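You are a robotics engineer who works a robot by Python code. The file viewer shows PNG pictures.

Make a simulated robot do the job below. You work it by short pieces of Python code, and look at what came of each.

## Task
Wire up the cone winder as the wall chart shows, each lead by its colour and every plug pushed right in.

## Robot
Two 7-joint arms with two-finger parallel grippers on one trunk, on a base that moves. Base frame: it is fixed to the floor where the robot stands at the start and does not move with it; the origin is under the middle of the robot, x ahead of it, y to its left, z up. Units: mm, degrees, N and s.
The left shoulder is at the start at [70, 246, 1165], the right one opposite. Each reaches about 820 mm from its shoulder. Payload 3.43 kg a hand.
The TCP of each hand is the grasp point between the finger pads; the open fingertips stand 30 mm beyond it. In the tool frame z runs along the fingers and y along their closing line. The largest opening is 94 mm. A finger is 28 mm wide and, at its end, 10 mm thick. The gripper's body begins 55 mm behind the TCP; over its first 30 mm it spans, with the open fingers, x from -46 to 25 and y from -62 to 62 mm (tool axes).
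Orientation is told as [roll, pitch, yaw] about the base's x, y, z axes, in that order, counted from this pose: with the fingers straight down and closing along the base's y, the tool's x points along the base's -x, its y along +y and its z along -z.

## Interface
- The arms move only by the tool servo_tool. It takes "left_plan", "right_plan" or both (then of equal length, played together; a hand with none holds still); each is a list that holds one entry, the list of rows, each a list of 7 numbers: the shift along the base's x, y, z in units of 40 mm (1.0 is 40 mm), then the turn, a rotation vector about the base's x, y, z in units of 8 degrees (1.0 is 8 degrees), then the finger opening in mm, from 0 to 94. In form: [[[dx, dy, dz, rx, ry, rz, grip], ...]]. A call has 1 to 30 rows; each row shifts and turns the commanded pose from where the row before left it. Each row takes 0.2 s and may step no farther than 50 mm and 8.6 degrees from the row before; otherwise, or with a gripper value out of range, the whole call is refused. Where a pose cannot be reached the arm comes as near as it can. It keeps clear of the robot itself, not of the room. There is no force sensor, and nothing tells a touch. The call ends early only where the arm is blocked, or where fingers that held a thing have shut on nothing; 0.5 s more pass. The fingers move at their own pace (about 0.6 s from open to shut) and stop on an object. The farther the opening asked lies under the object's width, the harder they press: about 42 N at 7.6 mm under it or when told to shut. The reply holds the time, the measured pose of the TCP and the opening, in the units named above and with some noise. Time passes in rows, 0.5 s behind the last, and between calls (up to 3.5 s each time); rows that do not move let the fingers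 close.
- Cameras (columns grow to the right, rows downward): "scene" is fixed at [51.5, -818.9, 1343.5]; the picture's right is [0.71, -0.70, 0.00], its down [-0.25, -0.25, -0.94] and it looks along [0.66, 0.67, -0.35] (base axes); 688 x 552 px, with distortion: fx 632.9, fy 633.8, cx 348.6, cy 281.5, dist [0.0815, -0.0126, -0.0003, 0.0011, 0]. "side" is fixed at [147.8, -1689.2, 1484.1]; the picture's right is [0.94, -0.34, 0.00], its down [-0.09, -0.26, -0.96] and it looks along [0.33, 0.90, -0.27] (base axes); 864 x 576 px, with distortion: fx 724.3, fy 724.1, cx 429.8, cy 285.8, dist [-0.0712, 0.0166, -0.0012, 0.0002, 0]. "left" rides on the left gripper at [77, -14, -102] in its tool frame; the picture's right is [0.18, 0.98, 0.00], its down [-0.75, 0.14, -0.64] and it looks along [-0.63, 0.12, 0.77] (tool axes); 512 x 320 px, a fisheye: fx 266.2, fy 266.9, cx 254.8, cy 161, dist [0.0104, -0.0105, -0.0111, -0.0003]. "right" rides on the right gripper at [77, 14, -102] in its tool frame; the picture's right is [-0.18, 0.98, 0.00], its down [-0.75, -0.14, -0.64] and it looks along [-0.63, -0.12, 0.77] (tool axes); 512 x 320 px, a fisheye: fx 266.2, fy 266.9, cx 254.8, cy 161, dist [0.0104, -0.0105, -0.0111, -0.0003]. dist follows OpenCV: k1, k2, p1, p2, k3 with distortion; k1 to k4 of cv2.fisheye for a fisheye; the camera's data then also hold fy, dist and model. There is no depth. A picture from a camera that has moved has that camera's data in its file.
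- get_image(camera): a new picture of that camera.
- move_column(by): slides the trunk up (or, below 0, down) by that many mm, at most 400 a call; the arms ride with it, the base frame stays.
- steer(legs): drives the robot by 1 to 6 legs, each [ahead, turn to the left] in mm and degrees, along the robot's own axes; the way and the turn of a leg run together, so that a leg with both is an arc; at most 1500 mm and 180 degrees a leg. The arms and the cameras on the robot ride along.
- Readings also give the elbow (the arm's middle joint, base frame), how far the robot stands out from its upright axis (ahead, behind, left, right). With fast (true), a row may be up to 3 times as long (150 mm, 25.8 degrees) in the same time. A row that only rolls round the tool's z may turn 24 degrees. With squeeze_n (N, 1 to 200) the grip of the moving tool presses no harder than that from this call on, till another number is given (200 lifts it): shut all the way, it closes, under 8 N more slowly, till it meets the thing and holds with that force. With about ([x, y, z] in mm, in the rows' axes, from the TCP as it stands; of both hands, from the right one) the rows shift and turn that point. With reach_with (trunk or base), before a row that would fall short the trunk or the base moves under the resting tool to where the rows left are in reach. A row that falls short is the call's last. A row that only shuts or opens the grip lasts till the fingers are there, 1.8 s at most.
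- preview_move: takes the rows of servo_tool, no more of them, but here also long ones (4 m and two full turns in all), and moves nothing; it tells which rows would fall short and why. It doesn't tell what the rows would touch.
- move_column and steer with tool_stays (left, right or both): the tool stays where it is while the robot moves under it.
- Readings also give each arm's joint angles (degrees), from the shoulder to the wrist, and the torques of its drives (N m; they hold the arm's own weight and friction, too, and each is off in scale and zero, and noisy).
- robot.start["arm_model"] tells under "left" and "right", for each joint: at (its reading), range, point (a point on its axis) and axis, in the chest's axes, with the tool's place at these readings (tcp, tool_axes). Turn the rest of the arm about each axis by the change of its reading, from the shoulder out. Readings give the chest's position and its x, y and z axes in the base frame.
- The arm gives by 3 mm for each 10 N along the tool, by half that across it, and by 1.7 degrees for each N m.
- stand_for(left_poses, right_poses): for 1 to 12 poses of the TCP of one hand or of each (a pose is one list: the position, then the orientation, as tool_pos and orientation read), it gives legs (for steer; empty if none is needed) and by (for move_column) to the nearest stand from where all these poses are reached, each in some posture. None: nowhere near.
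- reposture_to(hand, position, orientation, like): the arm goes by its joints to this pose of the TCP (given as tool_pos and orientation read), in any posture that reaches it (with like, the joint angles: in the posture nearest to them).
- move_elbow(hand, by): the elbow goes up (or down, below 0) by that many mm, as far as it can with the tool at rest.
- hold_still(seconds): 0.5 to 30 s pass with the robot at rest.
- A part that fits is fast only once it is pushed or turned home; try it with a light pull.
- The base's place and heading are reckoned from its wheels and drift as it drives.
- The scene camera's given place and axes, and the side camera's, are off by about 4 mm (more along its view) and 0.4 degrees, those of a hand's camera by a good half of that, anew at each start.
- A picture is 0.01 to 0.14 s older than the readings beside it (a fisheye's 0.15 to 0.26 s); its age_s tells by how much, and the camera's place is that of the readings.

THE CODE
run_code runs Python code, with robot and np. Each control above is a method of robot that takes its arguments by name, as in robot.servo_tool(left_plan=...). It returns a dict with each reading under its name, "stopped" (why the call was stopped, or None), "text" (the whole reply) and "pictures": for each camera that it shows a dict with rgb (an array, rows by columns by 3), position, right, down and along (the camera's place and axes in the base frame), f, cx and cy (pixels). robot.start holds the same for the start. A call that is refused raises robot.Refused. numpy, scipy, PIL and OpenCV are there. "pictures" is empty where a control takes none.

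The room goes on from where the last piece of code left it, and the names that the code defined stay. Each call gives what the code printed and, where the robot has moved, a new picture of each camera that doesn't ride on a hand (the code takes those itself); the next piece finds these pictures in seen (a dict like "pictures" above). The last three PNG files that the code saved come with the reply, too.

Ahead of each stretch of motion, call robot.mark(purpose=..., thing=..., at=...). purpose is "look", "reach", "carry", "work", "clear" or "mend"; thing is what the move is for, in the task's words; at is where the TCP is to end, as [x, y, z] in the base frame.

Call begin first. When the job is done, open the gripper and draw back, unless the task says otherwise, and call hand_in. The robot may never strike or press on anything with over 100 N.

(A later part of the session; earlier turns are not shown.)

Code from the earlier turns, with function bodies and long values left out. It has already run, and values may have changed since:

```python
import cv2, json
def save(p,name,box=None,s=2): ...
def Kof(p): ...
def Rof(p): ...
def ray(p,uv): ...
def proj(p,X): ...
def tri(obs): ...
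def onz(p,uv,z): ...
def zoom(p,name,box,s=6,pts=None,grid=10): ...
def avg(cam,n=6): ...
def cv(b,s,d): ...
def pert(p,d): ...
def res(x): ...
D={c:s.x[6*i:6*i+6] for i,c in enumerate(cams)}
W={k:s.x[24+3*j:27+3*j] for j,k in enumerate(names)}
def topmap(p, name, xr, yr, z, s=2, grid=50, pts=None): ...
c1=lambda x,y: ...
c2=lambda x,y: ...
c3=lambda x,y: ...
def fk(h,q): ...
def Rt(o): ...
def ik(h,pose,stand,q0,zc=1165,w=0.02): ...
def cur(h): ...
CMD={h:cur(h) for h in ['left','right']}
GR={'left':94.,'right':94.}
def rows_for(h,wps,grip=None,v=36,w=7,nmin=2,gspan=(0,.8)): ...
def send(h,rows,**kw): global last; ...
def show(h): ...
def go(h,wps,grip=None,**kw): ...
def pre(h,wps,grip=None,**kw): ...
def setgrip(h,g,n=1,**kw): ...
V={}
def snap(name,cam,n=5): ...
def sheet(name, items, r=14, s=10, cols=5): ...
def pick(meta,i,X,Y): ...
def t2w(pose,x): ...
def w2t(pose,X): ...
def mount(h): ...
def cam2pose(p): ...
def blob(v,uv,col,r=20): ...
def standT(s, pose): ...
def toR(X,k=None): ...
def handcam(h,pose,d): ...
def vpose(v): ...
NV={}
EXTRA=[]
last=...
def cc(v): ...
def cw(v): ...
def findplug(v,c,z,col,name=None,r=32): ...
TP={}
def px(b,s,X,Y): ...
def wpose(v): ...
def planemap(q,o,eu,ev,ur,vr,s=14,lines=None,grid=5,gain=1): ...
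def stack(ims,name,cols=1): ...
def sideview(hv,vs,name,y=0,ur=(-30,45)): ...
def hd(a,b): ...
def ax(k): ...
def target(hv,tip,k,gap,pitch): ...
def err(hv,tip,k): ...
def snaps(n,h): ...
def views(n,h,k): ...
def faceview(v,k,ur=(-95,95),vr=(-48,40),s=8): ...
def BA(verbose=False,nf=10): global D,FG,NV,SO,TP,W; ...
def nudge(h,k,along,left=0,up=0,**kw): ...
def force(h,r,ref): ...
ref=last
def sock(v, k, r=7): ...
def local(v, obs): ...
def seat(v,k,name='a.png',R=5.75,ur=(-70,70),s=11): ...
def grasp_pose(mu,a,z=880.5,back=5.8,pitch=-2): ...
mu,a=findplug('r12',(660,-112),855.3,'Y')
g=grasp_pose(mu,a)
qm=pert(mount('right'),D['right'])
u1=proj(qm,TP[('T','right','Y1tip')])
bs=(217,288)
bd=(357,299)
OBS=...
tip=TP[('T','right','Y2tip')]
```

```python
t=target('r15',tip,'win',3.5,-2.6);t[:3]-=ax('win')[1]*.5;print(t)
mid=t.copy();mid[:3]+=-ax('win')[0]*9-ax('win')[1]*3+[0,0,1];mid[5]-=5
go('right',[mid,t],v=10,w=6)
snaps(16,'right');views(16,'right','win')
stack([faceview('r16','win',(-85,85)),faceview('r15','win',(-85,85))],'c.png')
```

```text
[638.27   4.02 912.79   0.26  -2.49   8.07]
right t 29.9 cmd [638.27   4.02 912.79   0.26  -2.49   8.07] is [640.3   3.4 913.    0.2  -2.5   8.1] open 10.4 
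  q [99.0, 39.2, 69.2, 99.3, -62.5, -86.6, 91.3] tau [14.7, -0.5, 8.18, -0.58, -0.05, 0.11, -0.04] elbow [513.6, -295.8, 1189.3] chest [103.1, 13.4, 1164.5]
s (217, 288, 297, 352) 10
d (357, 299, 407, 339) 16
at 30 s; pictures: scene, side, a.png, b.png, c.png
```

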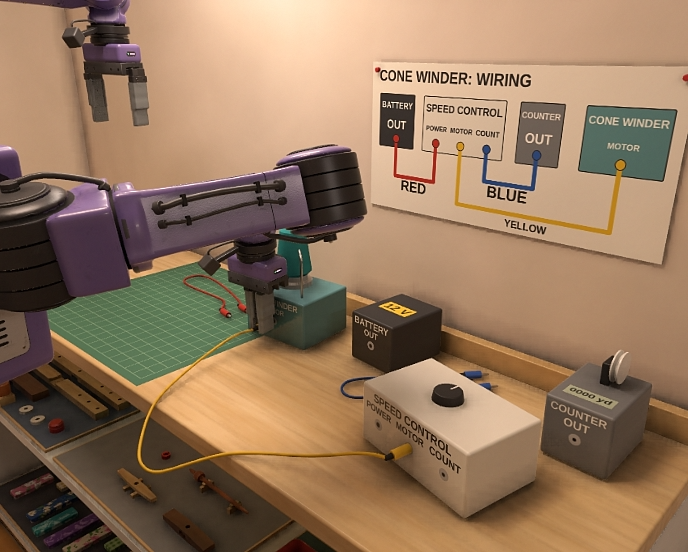

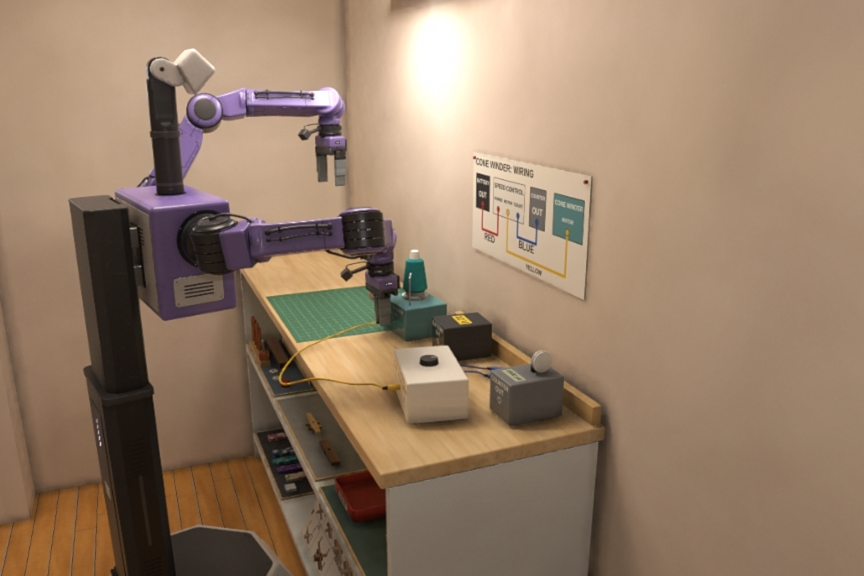

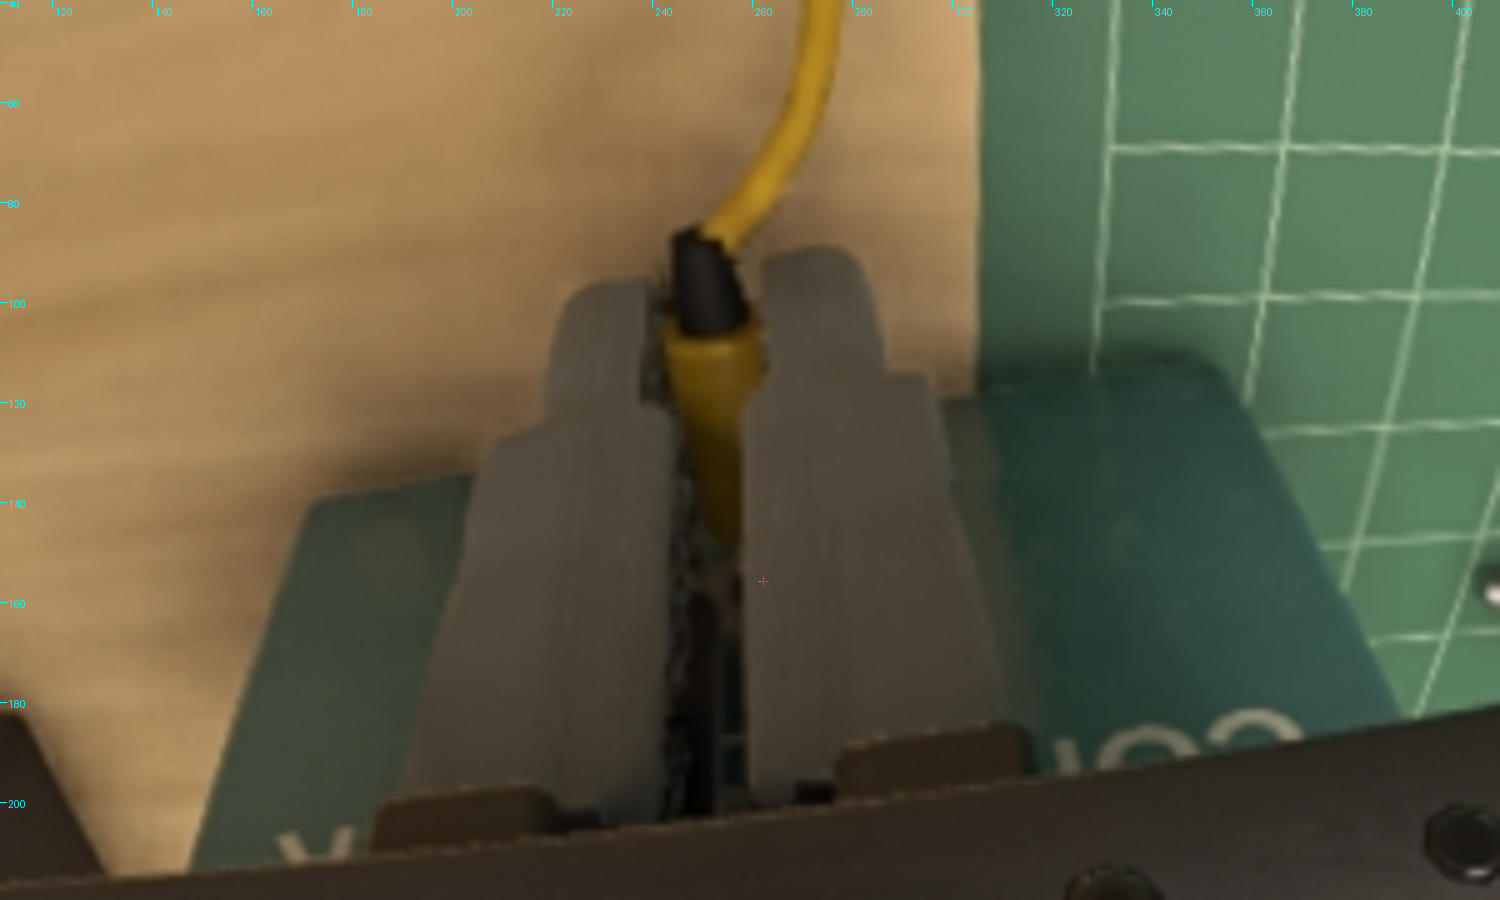

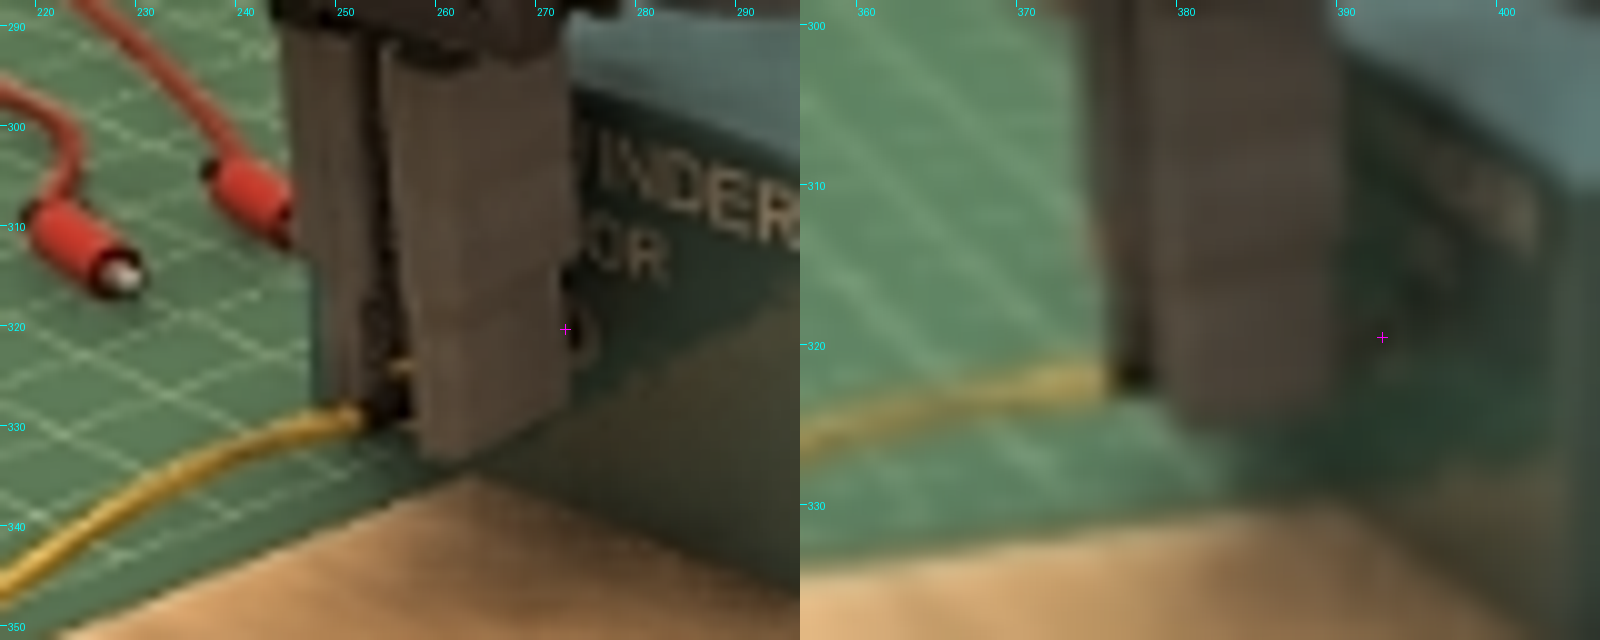

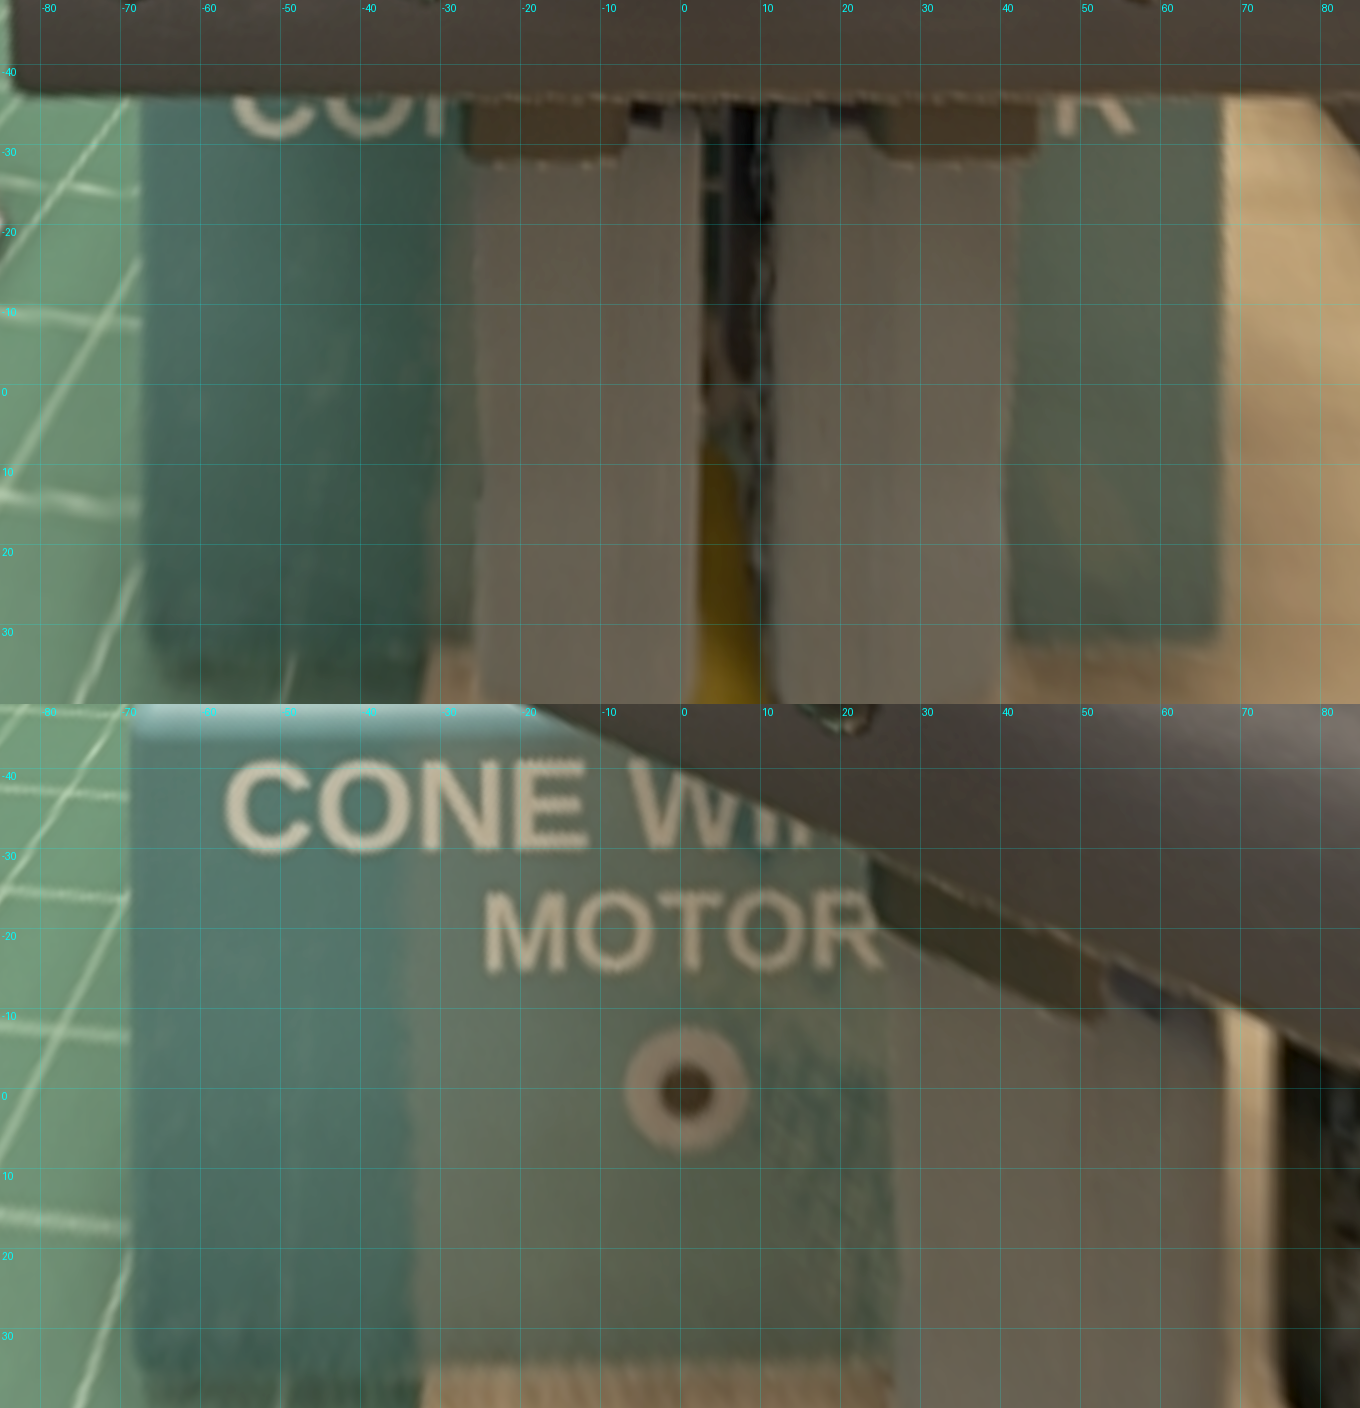

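```python
def facepx(v,k,u,w): return tuple(proj(cw(v),W[k]-ax(k)[1]*u+np.array([0,0,-w])))
def patch(q,X,eu,ev,r,s=4):
    t=np.arange(-r*s,r*s+1)/s;UU,VV=np.meshgrid(t,t);uv=proj(q,X+UU.reshape(-1,1)*eu+VV.reshape(-1,1)*ev).astype(np.float32)
    return cv2.remap(q['rgb'].astype(np.float32).sum(2),uv[:,0].reshape(UU.shape),uv[:,1].reshape(UU.shape),cv2.INTER_CUBIC)
def match(va,vb,X,eu,ev,r=7,m=5,s=8):
    A=patch(cw(va),X,eu,ev,r,s);B=patch(cw(vb),X,eu,ev,r+m,s);c=cv2.matchTemplate(B,A,cv2.TM_CCOEFF_NORMED);_,mx,_,l=cv2.minMaxLoc(c)
    d=(np.array(l)-m*s)/s;return tuple(proj(cw(va),X)),tuple(proj(cw(vb),X+d[0]*eu+d[1]*ev)),d,mx
ex,ey,ez=np.eye(3)
for i,(X,Y) in enumerate([(1110,150),(1285,147),(1446,150),(1101,303),(1265,297),(1417,296),(1385,429)]):
    P3=onz(cw('r16'),px((110,40),5,X,Y),852);a,b,d,mx=match('r16','r15',P3,ex,ey);print(P3,d,mx)
    if mx>.7: OBS+=[('r16','g%d'%i,a,.4),('r15','g%d'%i,b,.4)];W['g%d'%i]=P3;EXTRA.append(lambda w,i=i:(w['g%d'%i][2]-w['R1'][2]+5.75)/.5)
for n,(a,b) in dict(tC=((273,133),(269,848)),tO=((366,133),(363,848)),tN=((434,133),(430,848))).items():
    OBS+=[('r16',n,facepx('r16','win',a[0]/8-85,a[1]/8-48),.5),('r15',n,facepx('r15','win',b[0]/8-85,(b[1]-704)/8-48),.5)]
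    EXTRA.append(lambda w,n=n:((w[n]-w['win'])@ax('win')[0]-.3)/.4)
OBS+=[('s16',('T','right','Y2tail'),px(bs,10,368,416),.6),('s16',('F','right',1,-1,0),px(bs,10,416,447),.7),('d16',('T','right','Y2tail'),px(bd,16,318,378),.6)]
BA(nf=20);tip=TP[('T','right','Y2tip')];print(tip,NV['r15'],NV['r16'],W['win']);e=err('r16',tip,'win')
stack([faceview('r16','win',(-85,85)),faceview('r15','win',(-85,85))],'c.png')
```

```text
[628.5  50.8 852. ] [-1.5  0. ] 0.9693628549575806
[627.17  75.53 852.  ] [-1.62 -0.12] 0.9625952839851379
[625.97 100.7  852.  ] [5.   0.12] 0.3417266309261322
[651.72  52.03 852.  ] [-1.38  0.12] 0.9527296423912048
[650.56  76.67 852.  ] [-1.75  0.  ] 0.9446483254432678
[649.69 101.71 852.  ] [-1.75  0.  ] 0.9439576268196106
[673.83 102.54 852.  ] [-1.62  0.25] 0.9493160843849182
  big ('s0', 'Y1') [ 1.35 -0.03]
  big ('s5', ('F', 'right', 1, -1, 0)) [-0.11 -1.83]
cost 66.62429981869197 275
[-24.27  -0.04  24.62] [ 0.43 -2.03  0.26 -0.02 -0.06 -0.27] [-0.62  0.29 -0.44  0.07  0.03  0.1 ] [668.21   2.69 889.33]
tip - socket (along, left, up) [-3.25  1.51  0.42] ori [ 0.24 -2.49  7.91]
at 30 s; pictures: c.png
```

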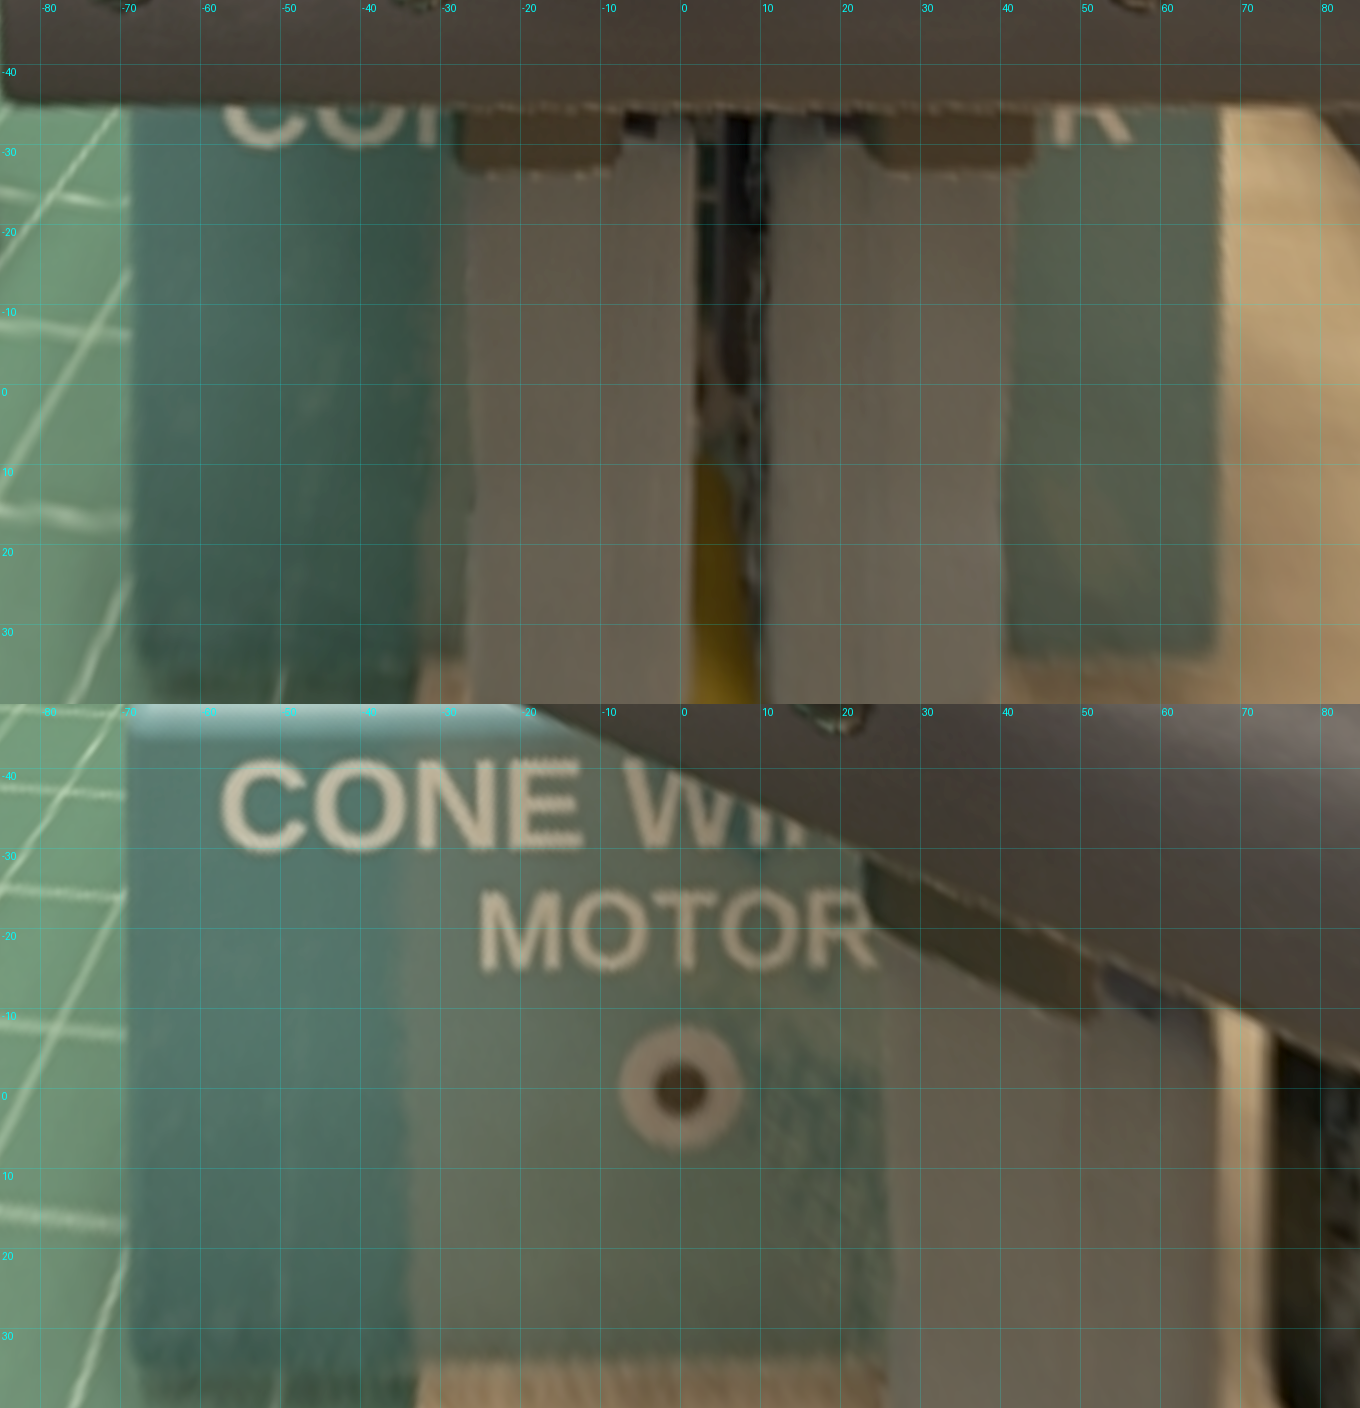

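```python
def push(h,k,left,up,pre_,depth):
    a,l=ax(k);t=CMD[h].copy();t[:3]+=a*pre_+l*left+[0,0,up];t2=t.copy();t2[:3]+=a*depth
    r1=[list(np.r_[(t[:3]-CMD[h][:3])/40,0,0,0,GR[h]])];n=max(3,int(np.ceil(depth/2.8)));w=np.r_[.4,np.ones(n-1)];w/=w.sum()
    rows=[[float(x) for x in r] for r in r1+[np.r_[a*depth*x/40,0,0,0,GR[h]] for x in w]]
    ok=send(h,rows);CMD[h]=t2;show(h);print('F',force(h,last,ref))
ref=last
robot.mark(purpose='work',thing='yellow plug into the cone winder MOTOR socket',at=[653,4,913])
push('right','win',-1.2,-.4,1.2,8.5)
snaps(17,'right')
def track(vref,v,keys,m=4):
    obs=[]
    for k in keys:
        eu,ev=(ex,ey) if k[0]=='g' else (ax(KF)[1],ez)
        a,b,d,mx=match(vref,v,W[k],eu,ev,r=6 if k[0]=='g' else 4.5,m=m)
        if mx>.8: obs.append((k,b))
    print('tracked',[o[0] for o in obs]);local(v,obs)
KF='win';wk=['g0','g1','g3','g4','g5','g6','tC','tO','tN']
track('r15','r17',wk);err('r17',tip,'win');views(17,'right','win')
```

```text
right t 31.2 cmd [648.05   4.1  912.39   0.26  -2.49   8.07] is [647.3   2.3 912.4   0.1  -2.3   8.1] open 10.4 
  q [98.9, 38.7, 69.2, 97.3, -61.6, -86.8, 89.8] tau [16.53, -0.31, 8.95, -2.85, -0.94, 0.27, -0.09] elbow [510.7, -298.3, 1191.1] chest [103.1, 12.7, 1165.5]
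F [ 5.49  1.65 -0.07]
tracked ['g0', 'g1', 'g3', 'g4', 'g5', 'g6', 'tC', 'tO', 'tN']
tip - socket (along, left, up) [1.45 0.25 0.37] ori [ 0.17 -2.32  8.02]
s (217, 288, 297, 352) 10
d (357, 299, 407, 339) 16
at 31 s; pictures: scene, side, a.png, b.png
```

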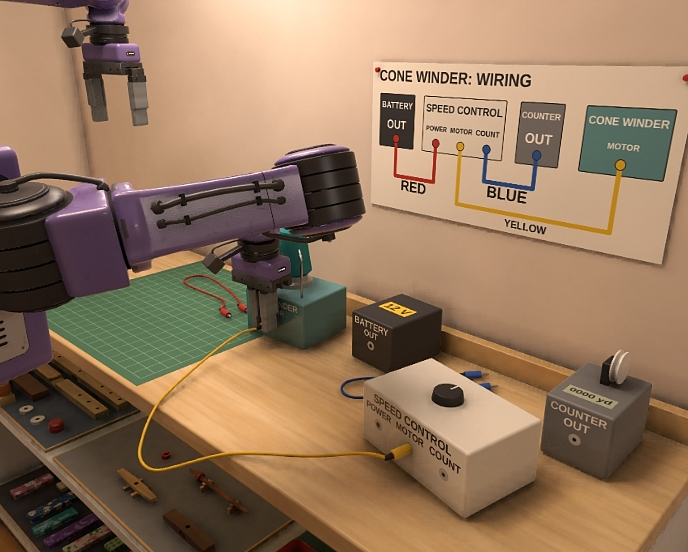

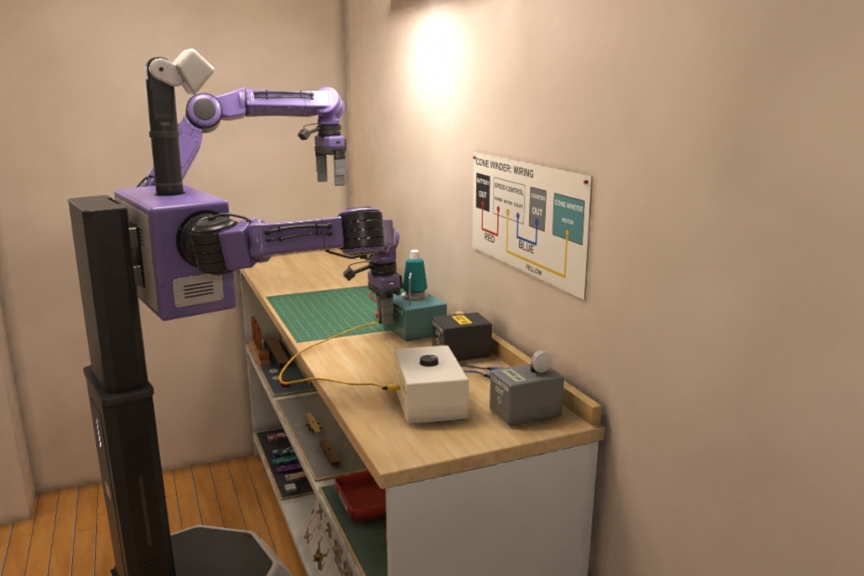

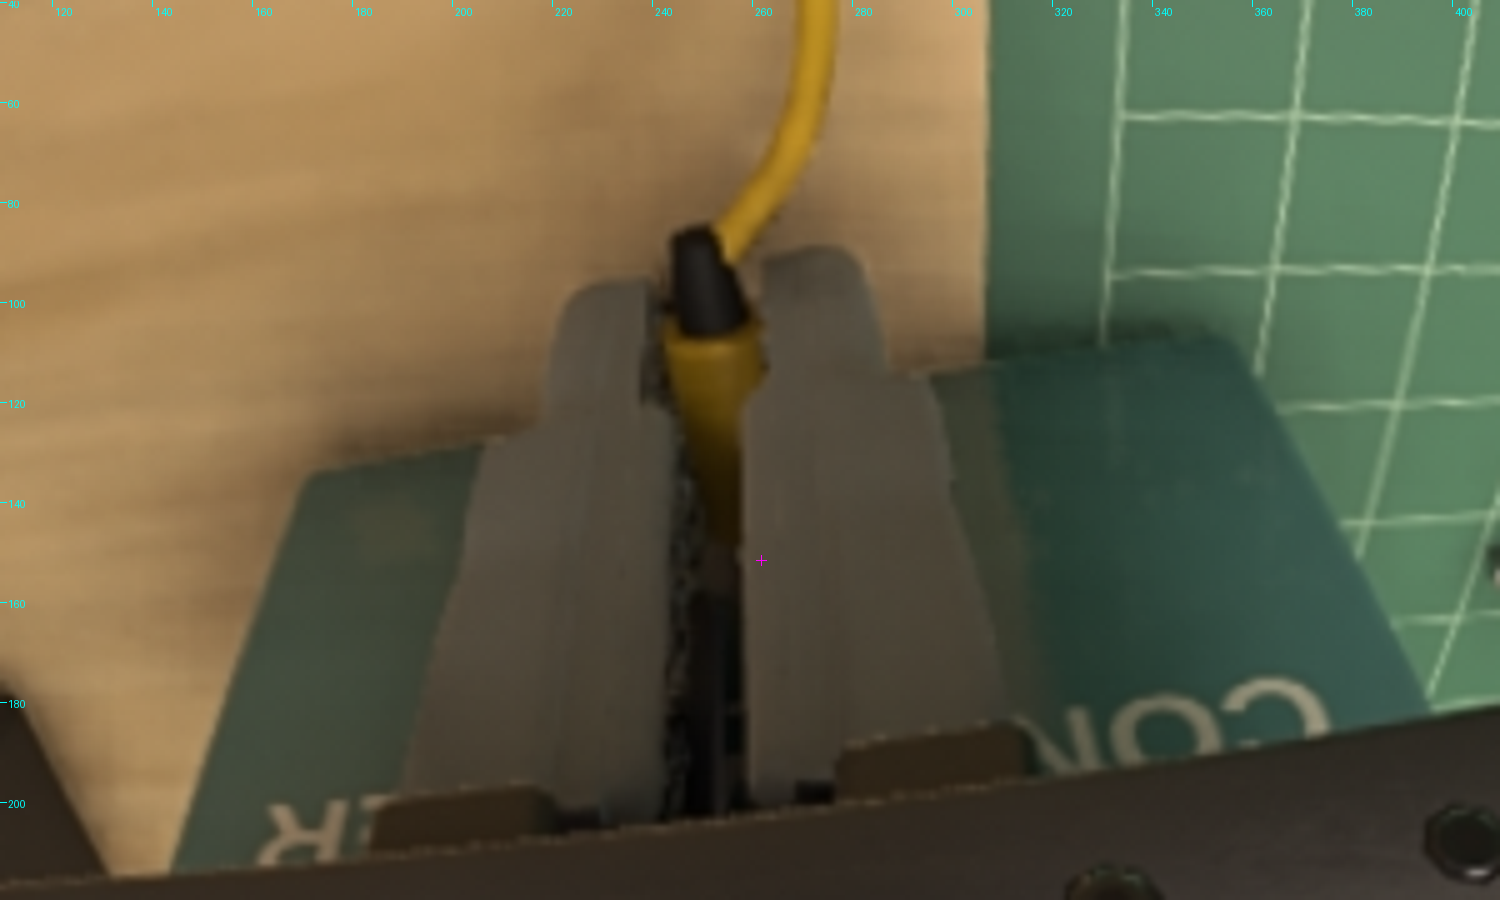

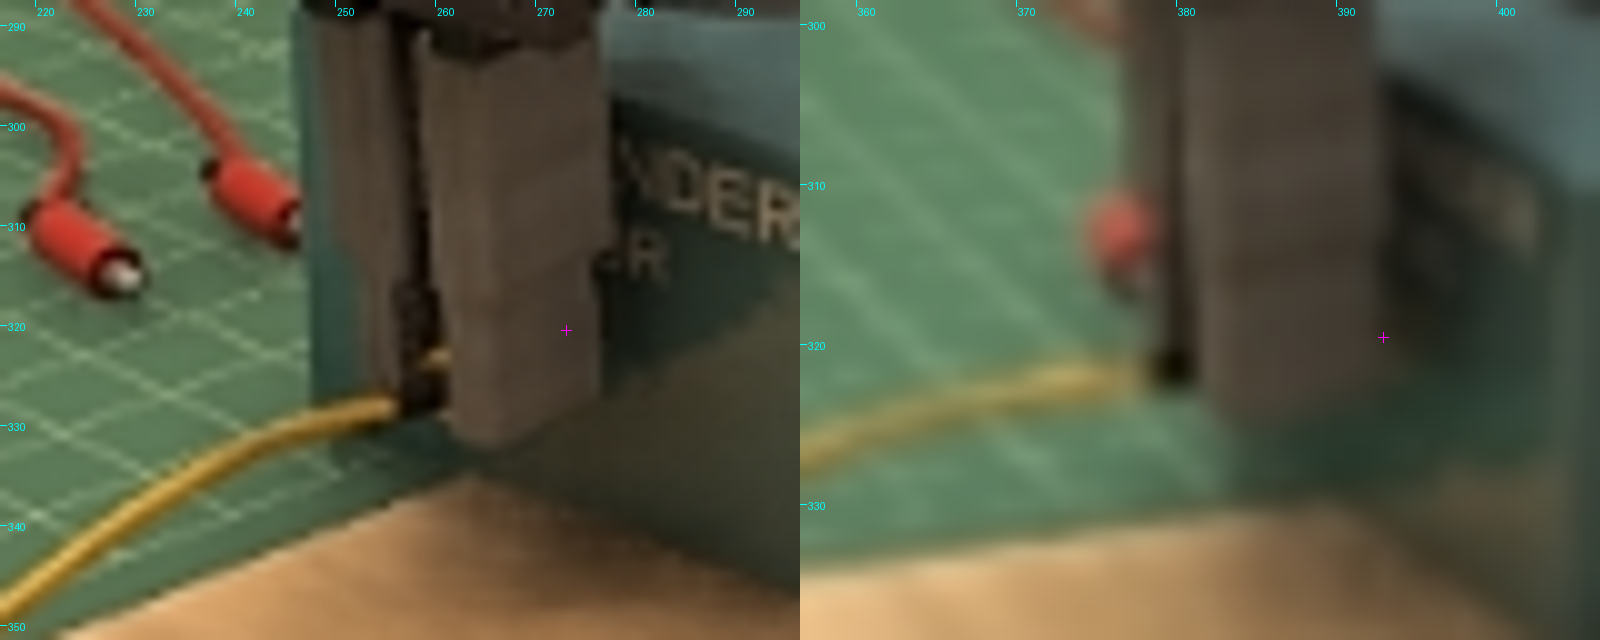

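```python
def settle():
    global last
    last=robot.hold_still(seconds=.5)
snaps(18,'right');track('r15','r18',wk);err('r18',tip,'win')
settle();show('right');print(force('right',last,ref))
snaps(18,'right');track('r15','r18',wk);err('r18',tip,'win')
```

```text
tracked ['g0', 'g1', 'g3', 'g4', 'g5', 'g6', 'tC', 'tO', 'tN']
tip - socket (along, left, up) [1.45 0.25 0.37] ori [ 0.17 -2.32  8.02]
right t 31.7 cmd [648.05   4.1  912.39   0.26  -2.49   8.07] is [647.3   2.3 912.4   0.1  -2.3   8.1] open 10.4 
  q [98.9, 38.6, 69.2, 97.3, -61.6, -86.8, 89.8] tau [16.65, 0.3, 9.02, -2.71, -0.98, 0.29, -0.04] elbow [510.7, -298.3, 1191.1] chest [103.1, 12.6, 1165.5]
[5.54 1.53 0.19]
tracked ['g0', 'g1', 'g3', 'g4', 'g5', 'g6', 'tC', 'tO', 'tN']
tip - socket (along, left, up) [2.58 0.11 0.64] ori [ 0.16 -2.32  8.08]
at 32 s; pictures: scene, side
```

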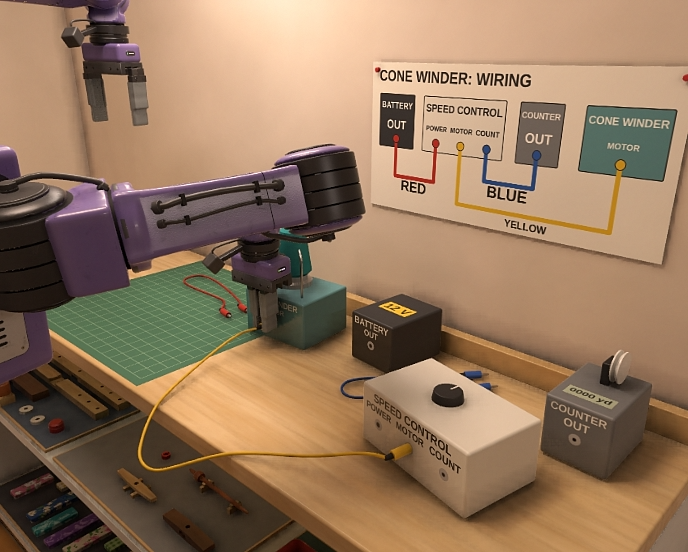

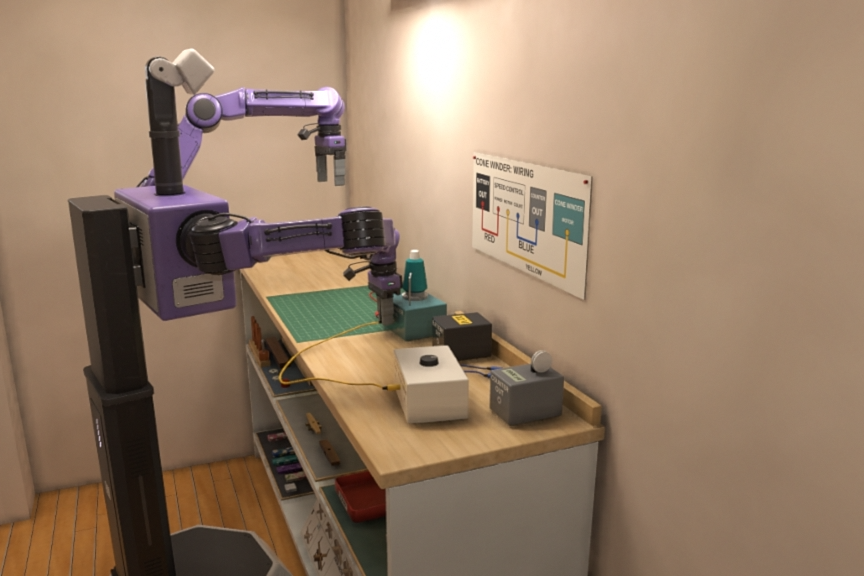

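```python
def go(h,wps,grip=None,rest=1,**kw):
    rows,end,g=rows_for(h,wps,grip,**kw);rows+=[[0,0,0,0,0,0,float(g)]]*rest
    ok=send(h,rows);CMD[h]=end if ok else cur(h);GR[h]=g;show(h);return ok
def boxshift(va,vb,X,k,r=14):
    a,b,d,mx=match(va,vb,X,ax(k)[0],ax(k)[1],r=r,m=10,s=5);print('box shift (along,left)',d,round(mx,2));return d
nudge('right','win',9.5,0,0,v=4);print('F',force('right',last,ref))
snaps(19,'right');track('r15','r19',['tC','tO','tN']);err('r19',tip,'win');track('r15','r19',wk[:6]);err('r19',tip,'win');views(19,'right','win')
boxshift('s16','s19',W['wFR'],'win');boxshift('s16','s19',W['wBR'],'win')
```

```text
right t 33.0 cmd [657.47   5.34 912.39   0.26  -2.49   8.07] is [651.8   3.2 914.    0.   -1.9   8.1] open 10.4 
  q [98.6, 37.8, 69.2, 95.2, -60.6, -86.9, 88.4] tau [18.19, 1.46, 9.52, -4.99, -2.12, 0.37, -0.04] elbow [513.7, -291.1, 1192.4] chest [101.7, 13.2, 1163.7]
F [12.01  2.43 -0.45]
tracked ['tC', 'tO', 'tN']
tip - socket (along, left, up) [8.04 0.08 0.61] ori [ 0.02 -1.96  7.83]
tracked ['g0', 'g1', 'g3', 'g4', 'g5', 'g6']
tip - socket (along, left, up) [7.98 0.2  0.83] ori [ 0.02 -1.98  8.05]
s (217, 288, 297, 352) 10
d (357, 299, 407, 339) 16
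box shift (along,left) [0. 0.] 0.91
box shift (along,left) [0. 0.] 1.0
at 33 s; pictures: scene, side, a.png, b.png
```

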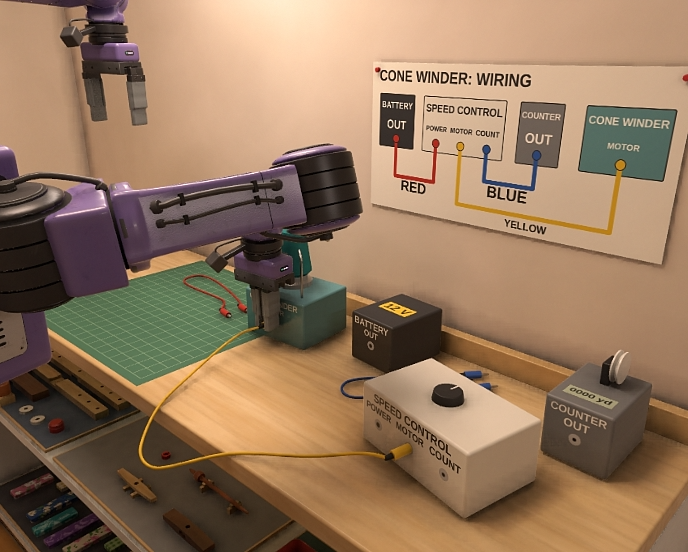

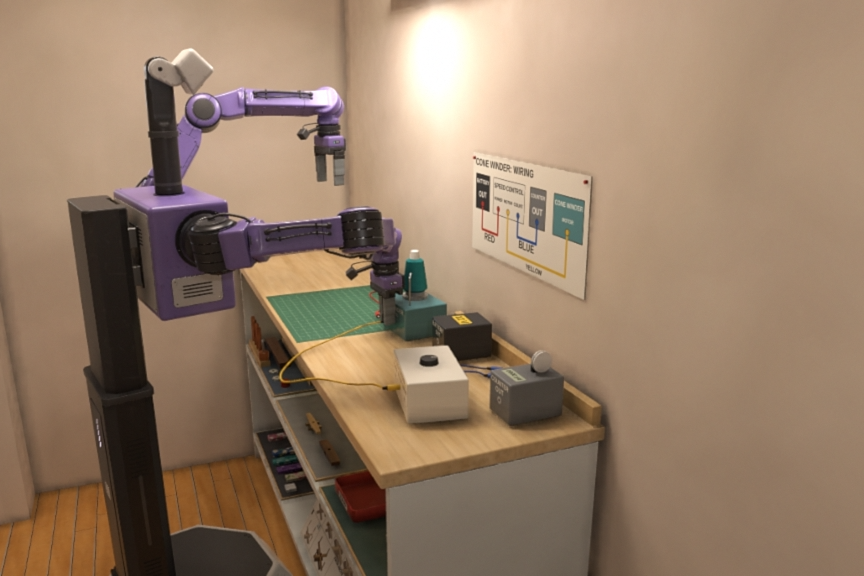

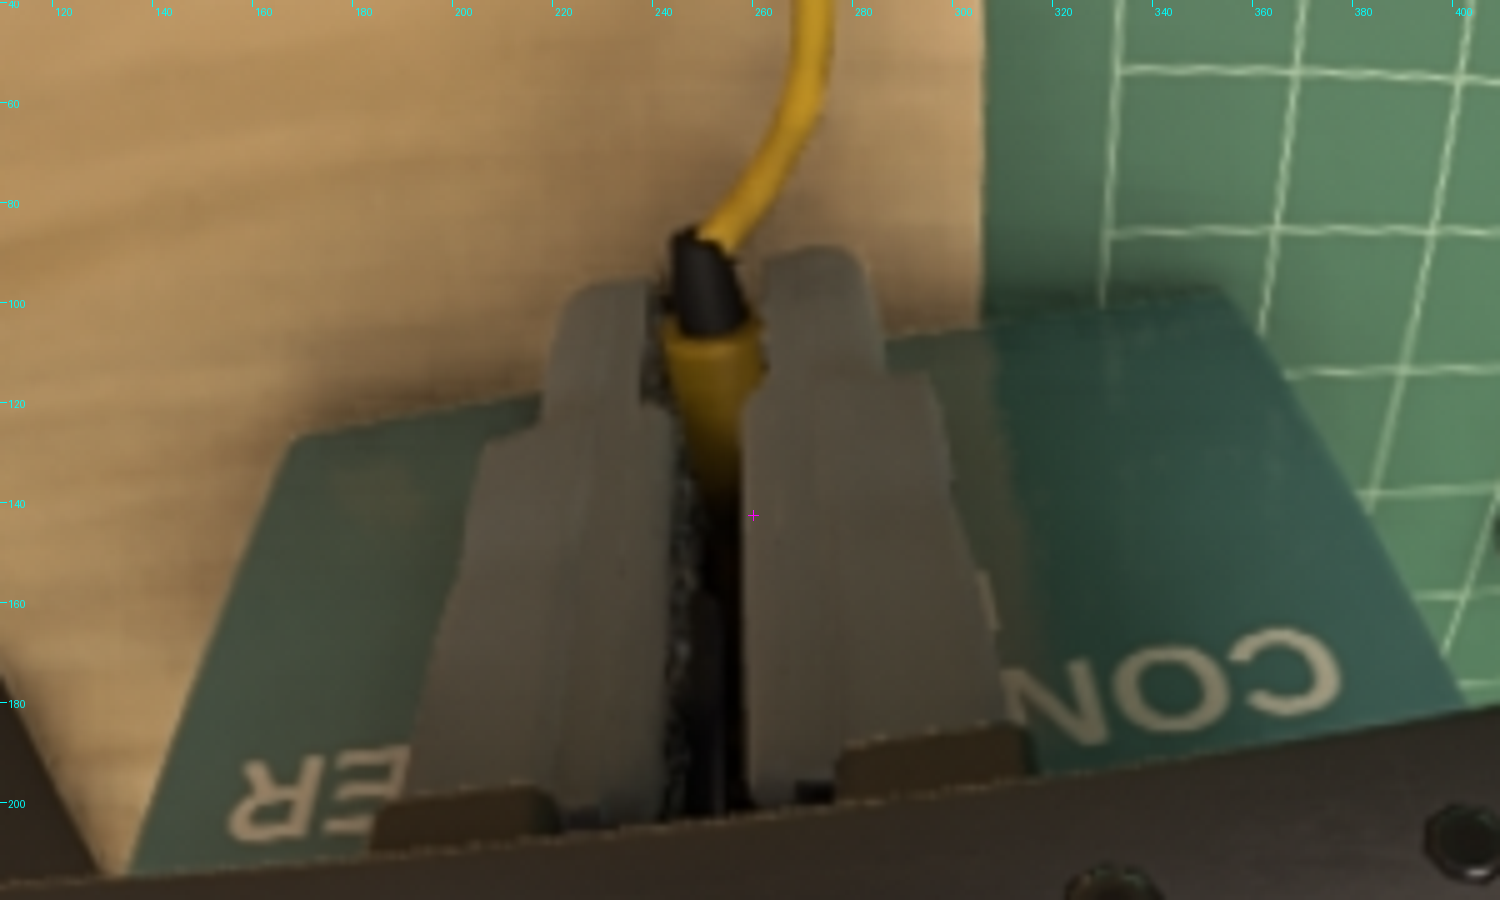

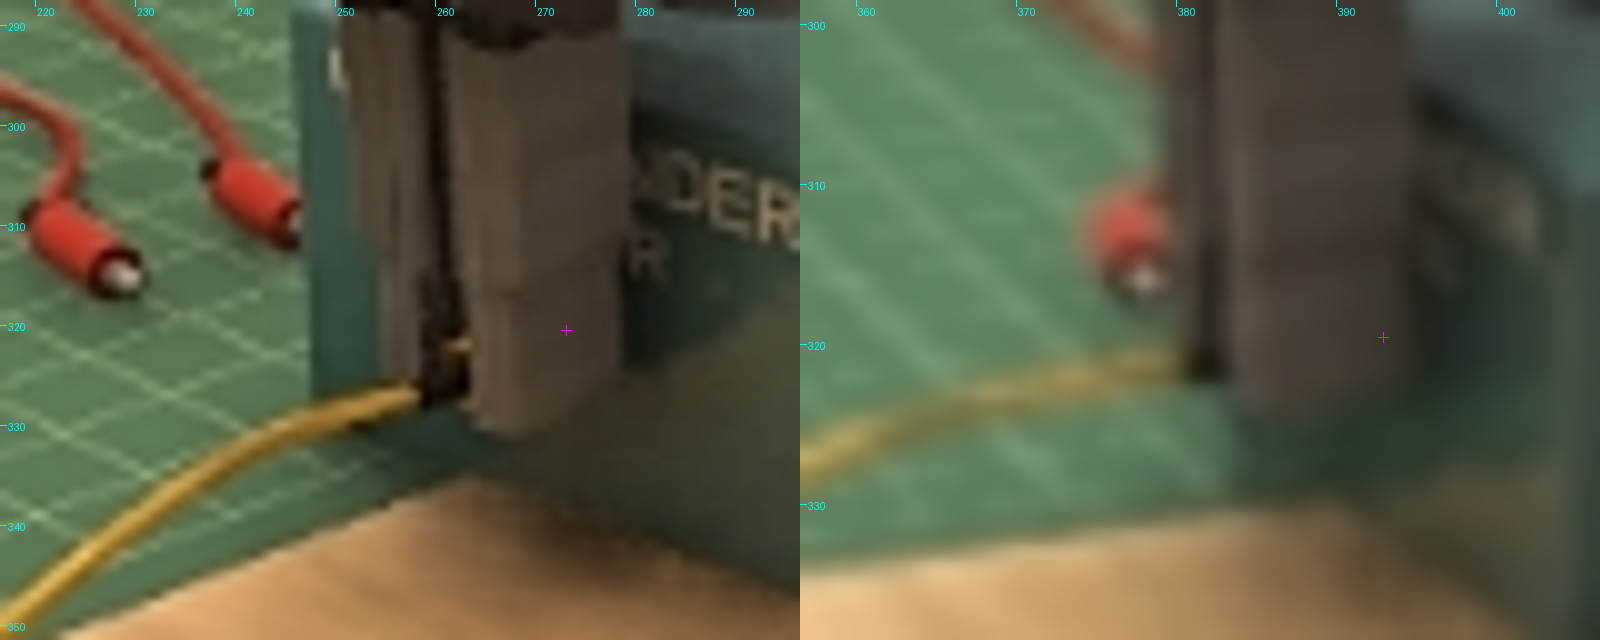

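```python
nudge('right','win',4,0,0,v=3);print('F',force('right',last,ref))
snaps(20,'right');track('r15','r20',['tC','tO','tN']);err('r20',tip,'win');track('r15','r20',wk[:6]);err('r20',tip,'win');views(20,'right','win')
boxshift('s16','s20',W['wFR'],'win');boxshift('s16','s20',W['wBR'],'win')
```

```text
right t 34.2 cmd [661.43   5.86 912.39   0.26  -2.49   8.07] is [656.8   5.  914.4   0.1  -1.9   8.1] open 10.4 
  q [97.6, 37.6, 70.3, 94.1, -60.6, -87.7, 88.0] tau [19.01, 2.18, 9.59, -6.08, -2.74, 0.36, -0.06] elbow [515.8, -291.0, 1188.2] chest [100.9, 13.0, 1165.2]
F [15.38  2.58 -0.93]
tracked ['tN']
tip - socket (along, left, up) [10.63  0.51 -0.67] ori [ 0.08 -1.94  7.88]
tracked ['g0', 'g1', 'g3', 'g4', 'g5', 'g6']
tip - socket (along, left, up) [10.28  0.8   0.7 ] ori [ 0.1  -1.88  8.11]
s (217, 288, 297, 352) 10
d (357, 299, 407, 339) 16
box shift (along,left) [3.2 0.4] 0.89
box shift (along,left) [2.8 0.2] 0.99
at 34 s; pictures: scene, side, a.png, b.png
```

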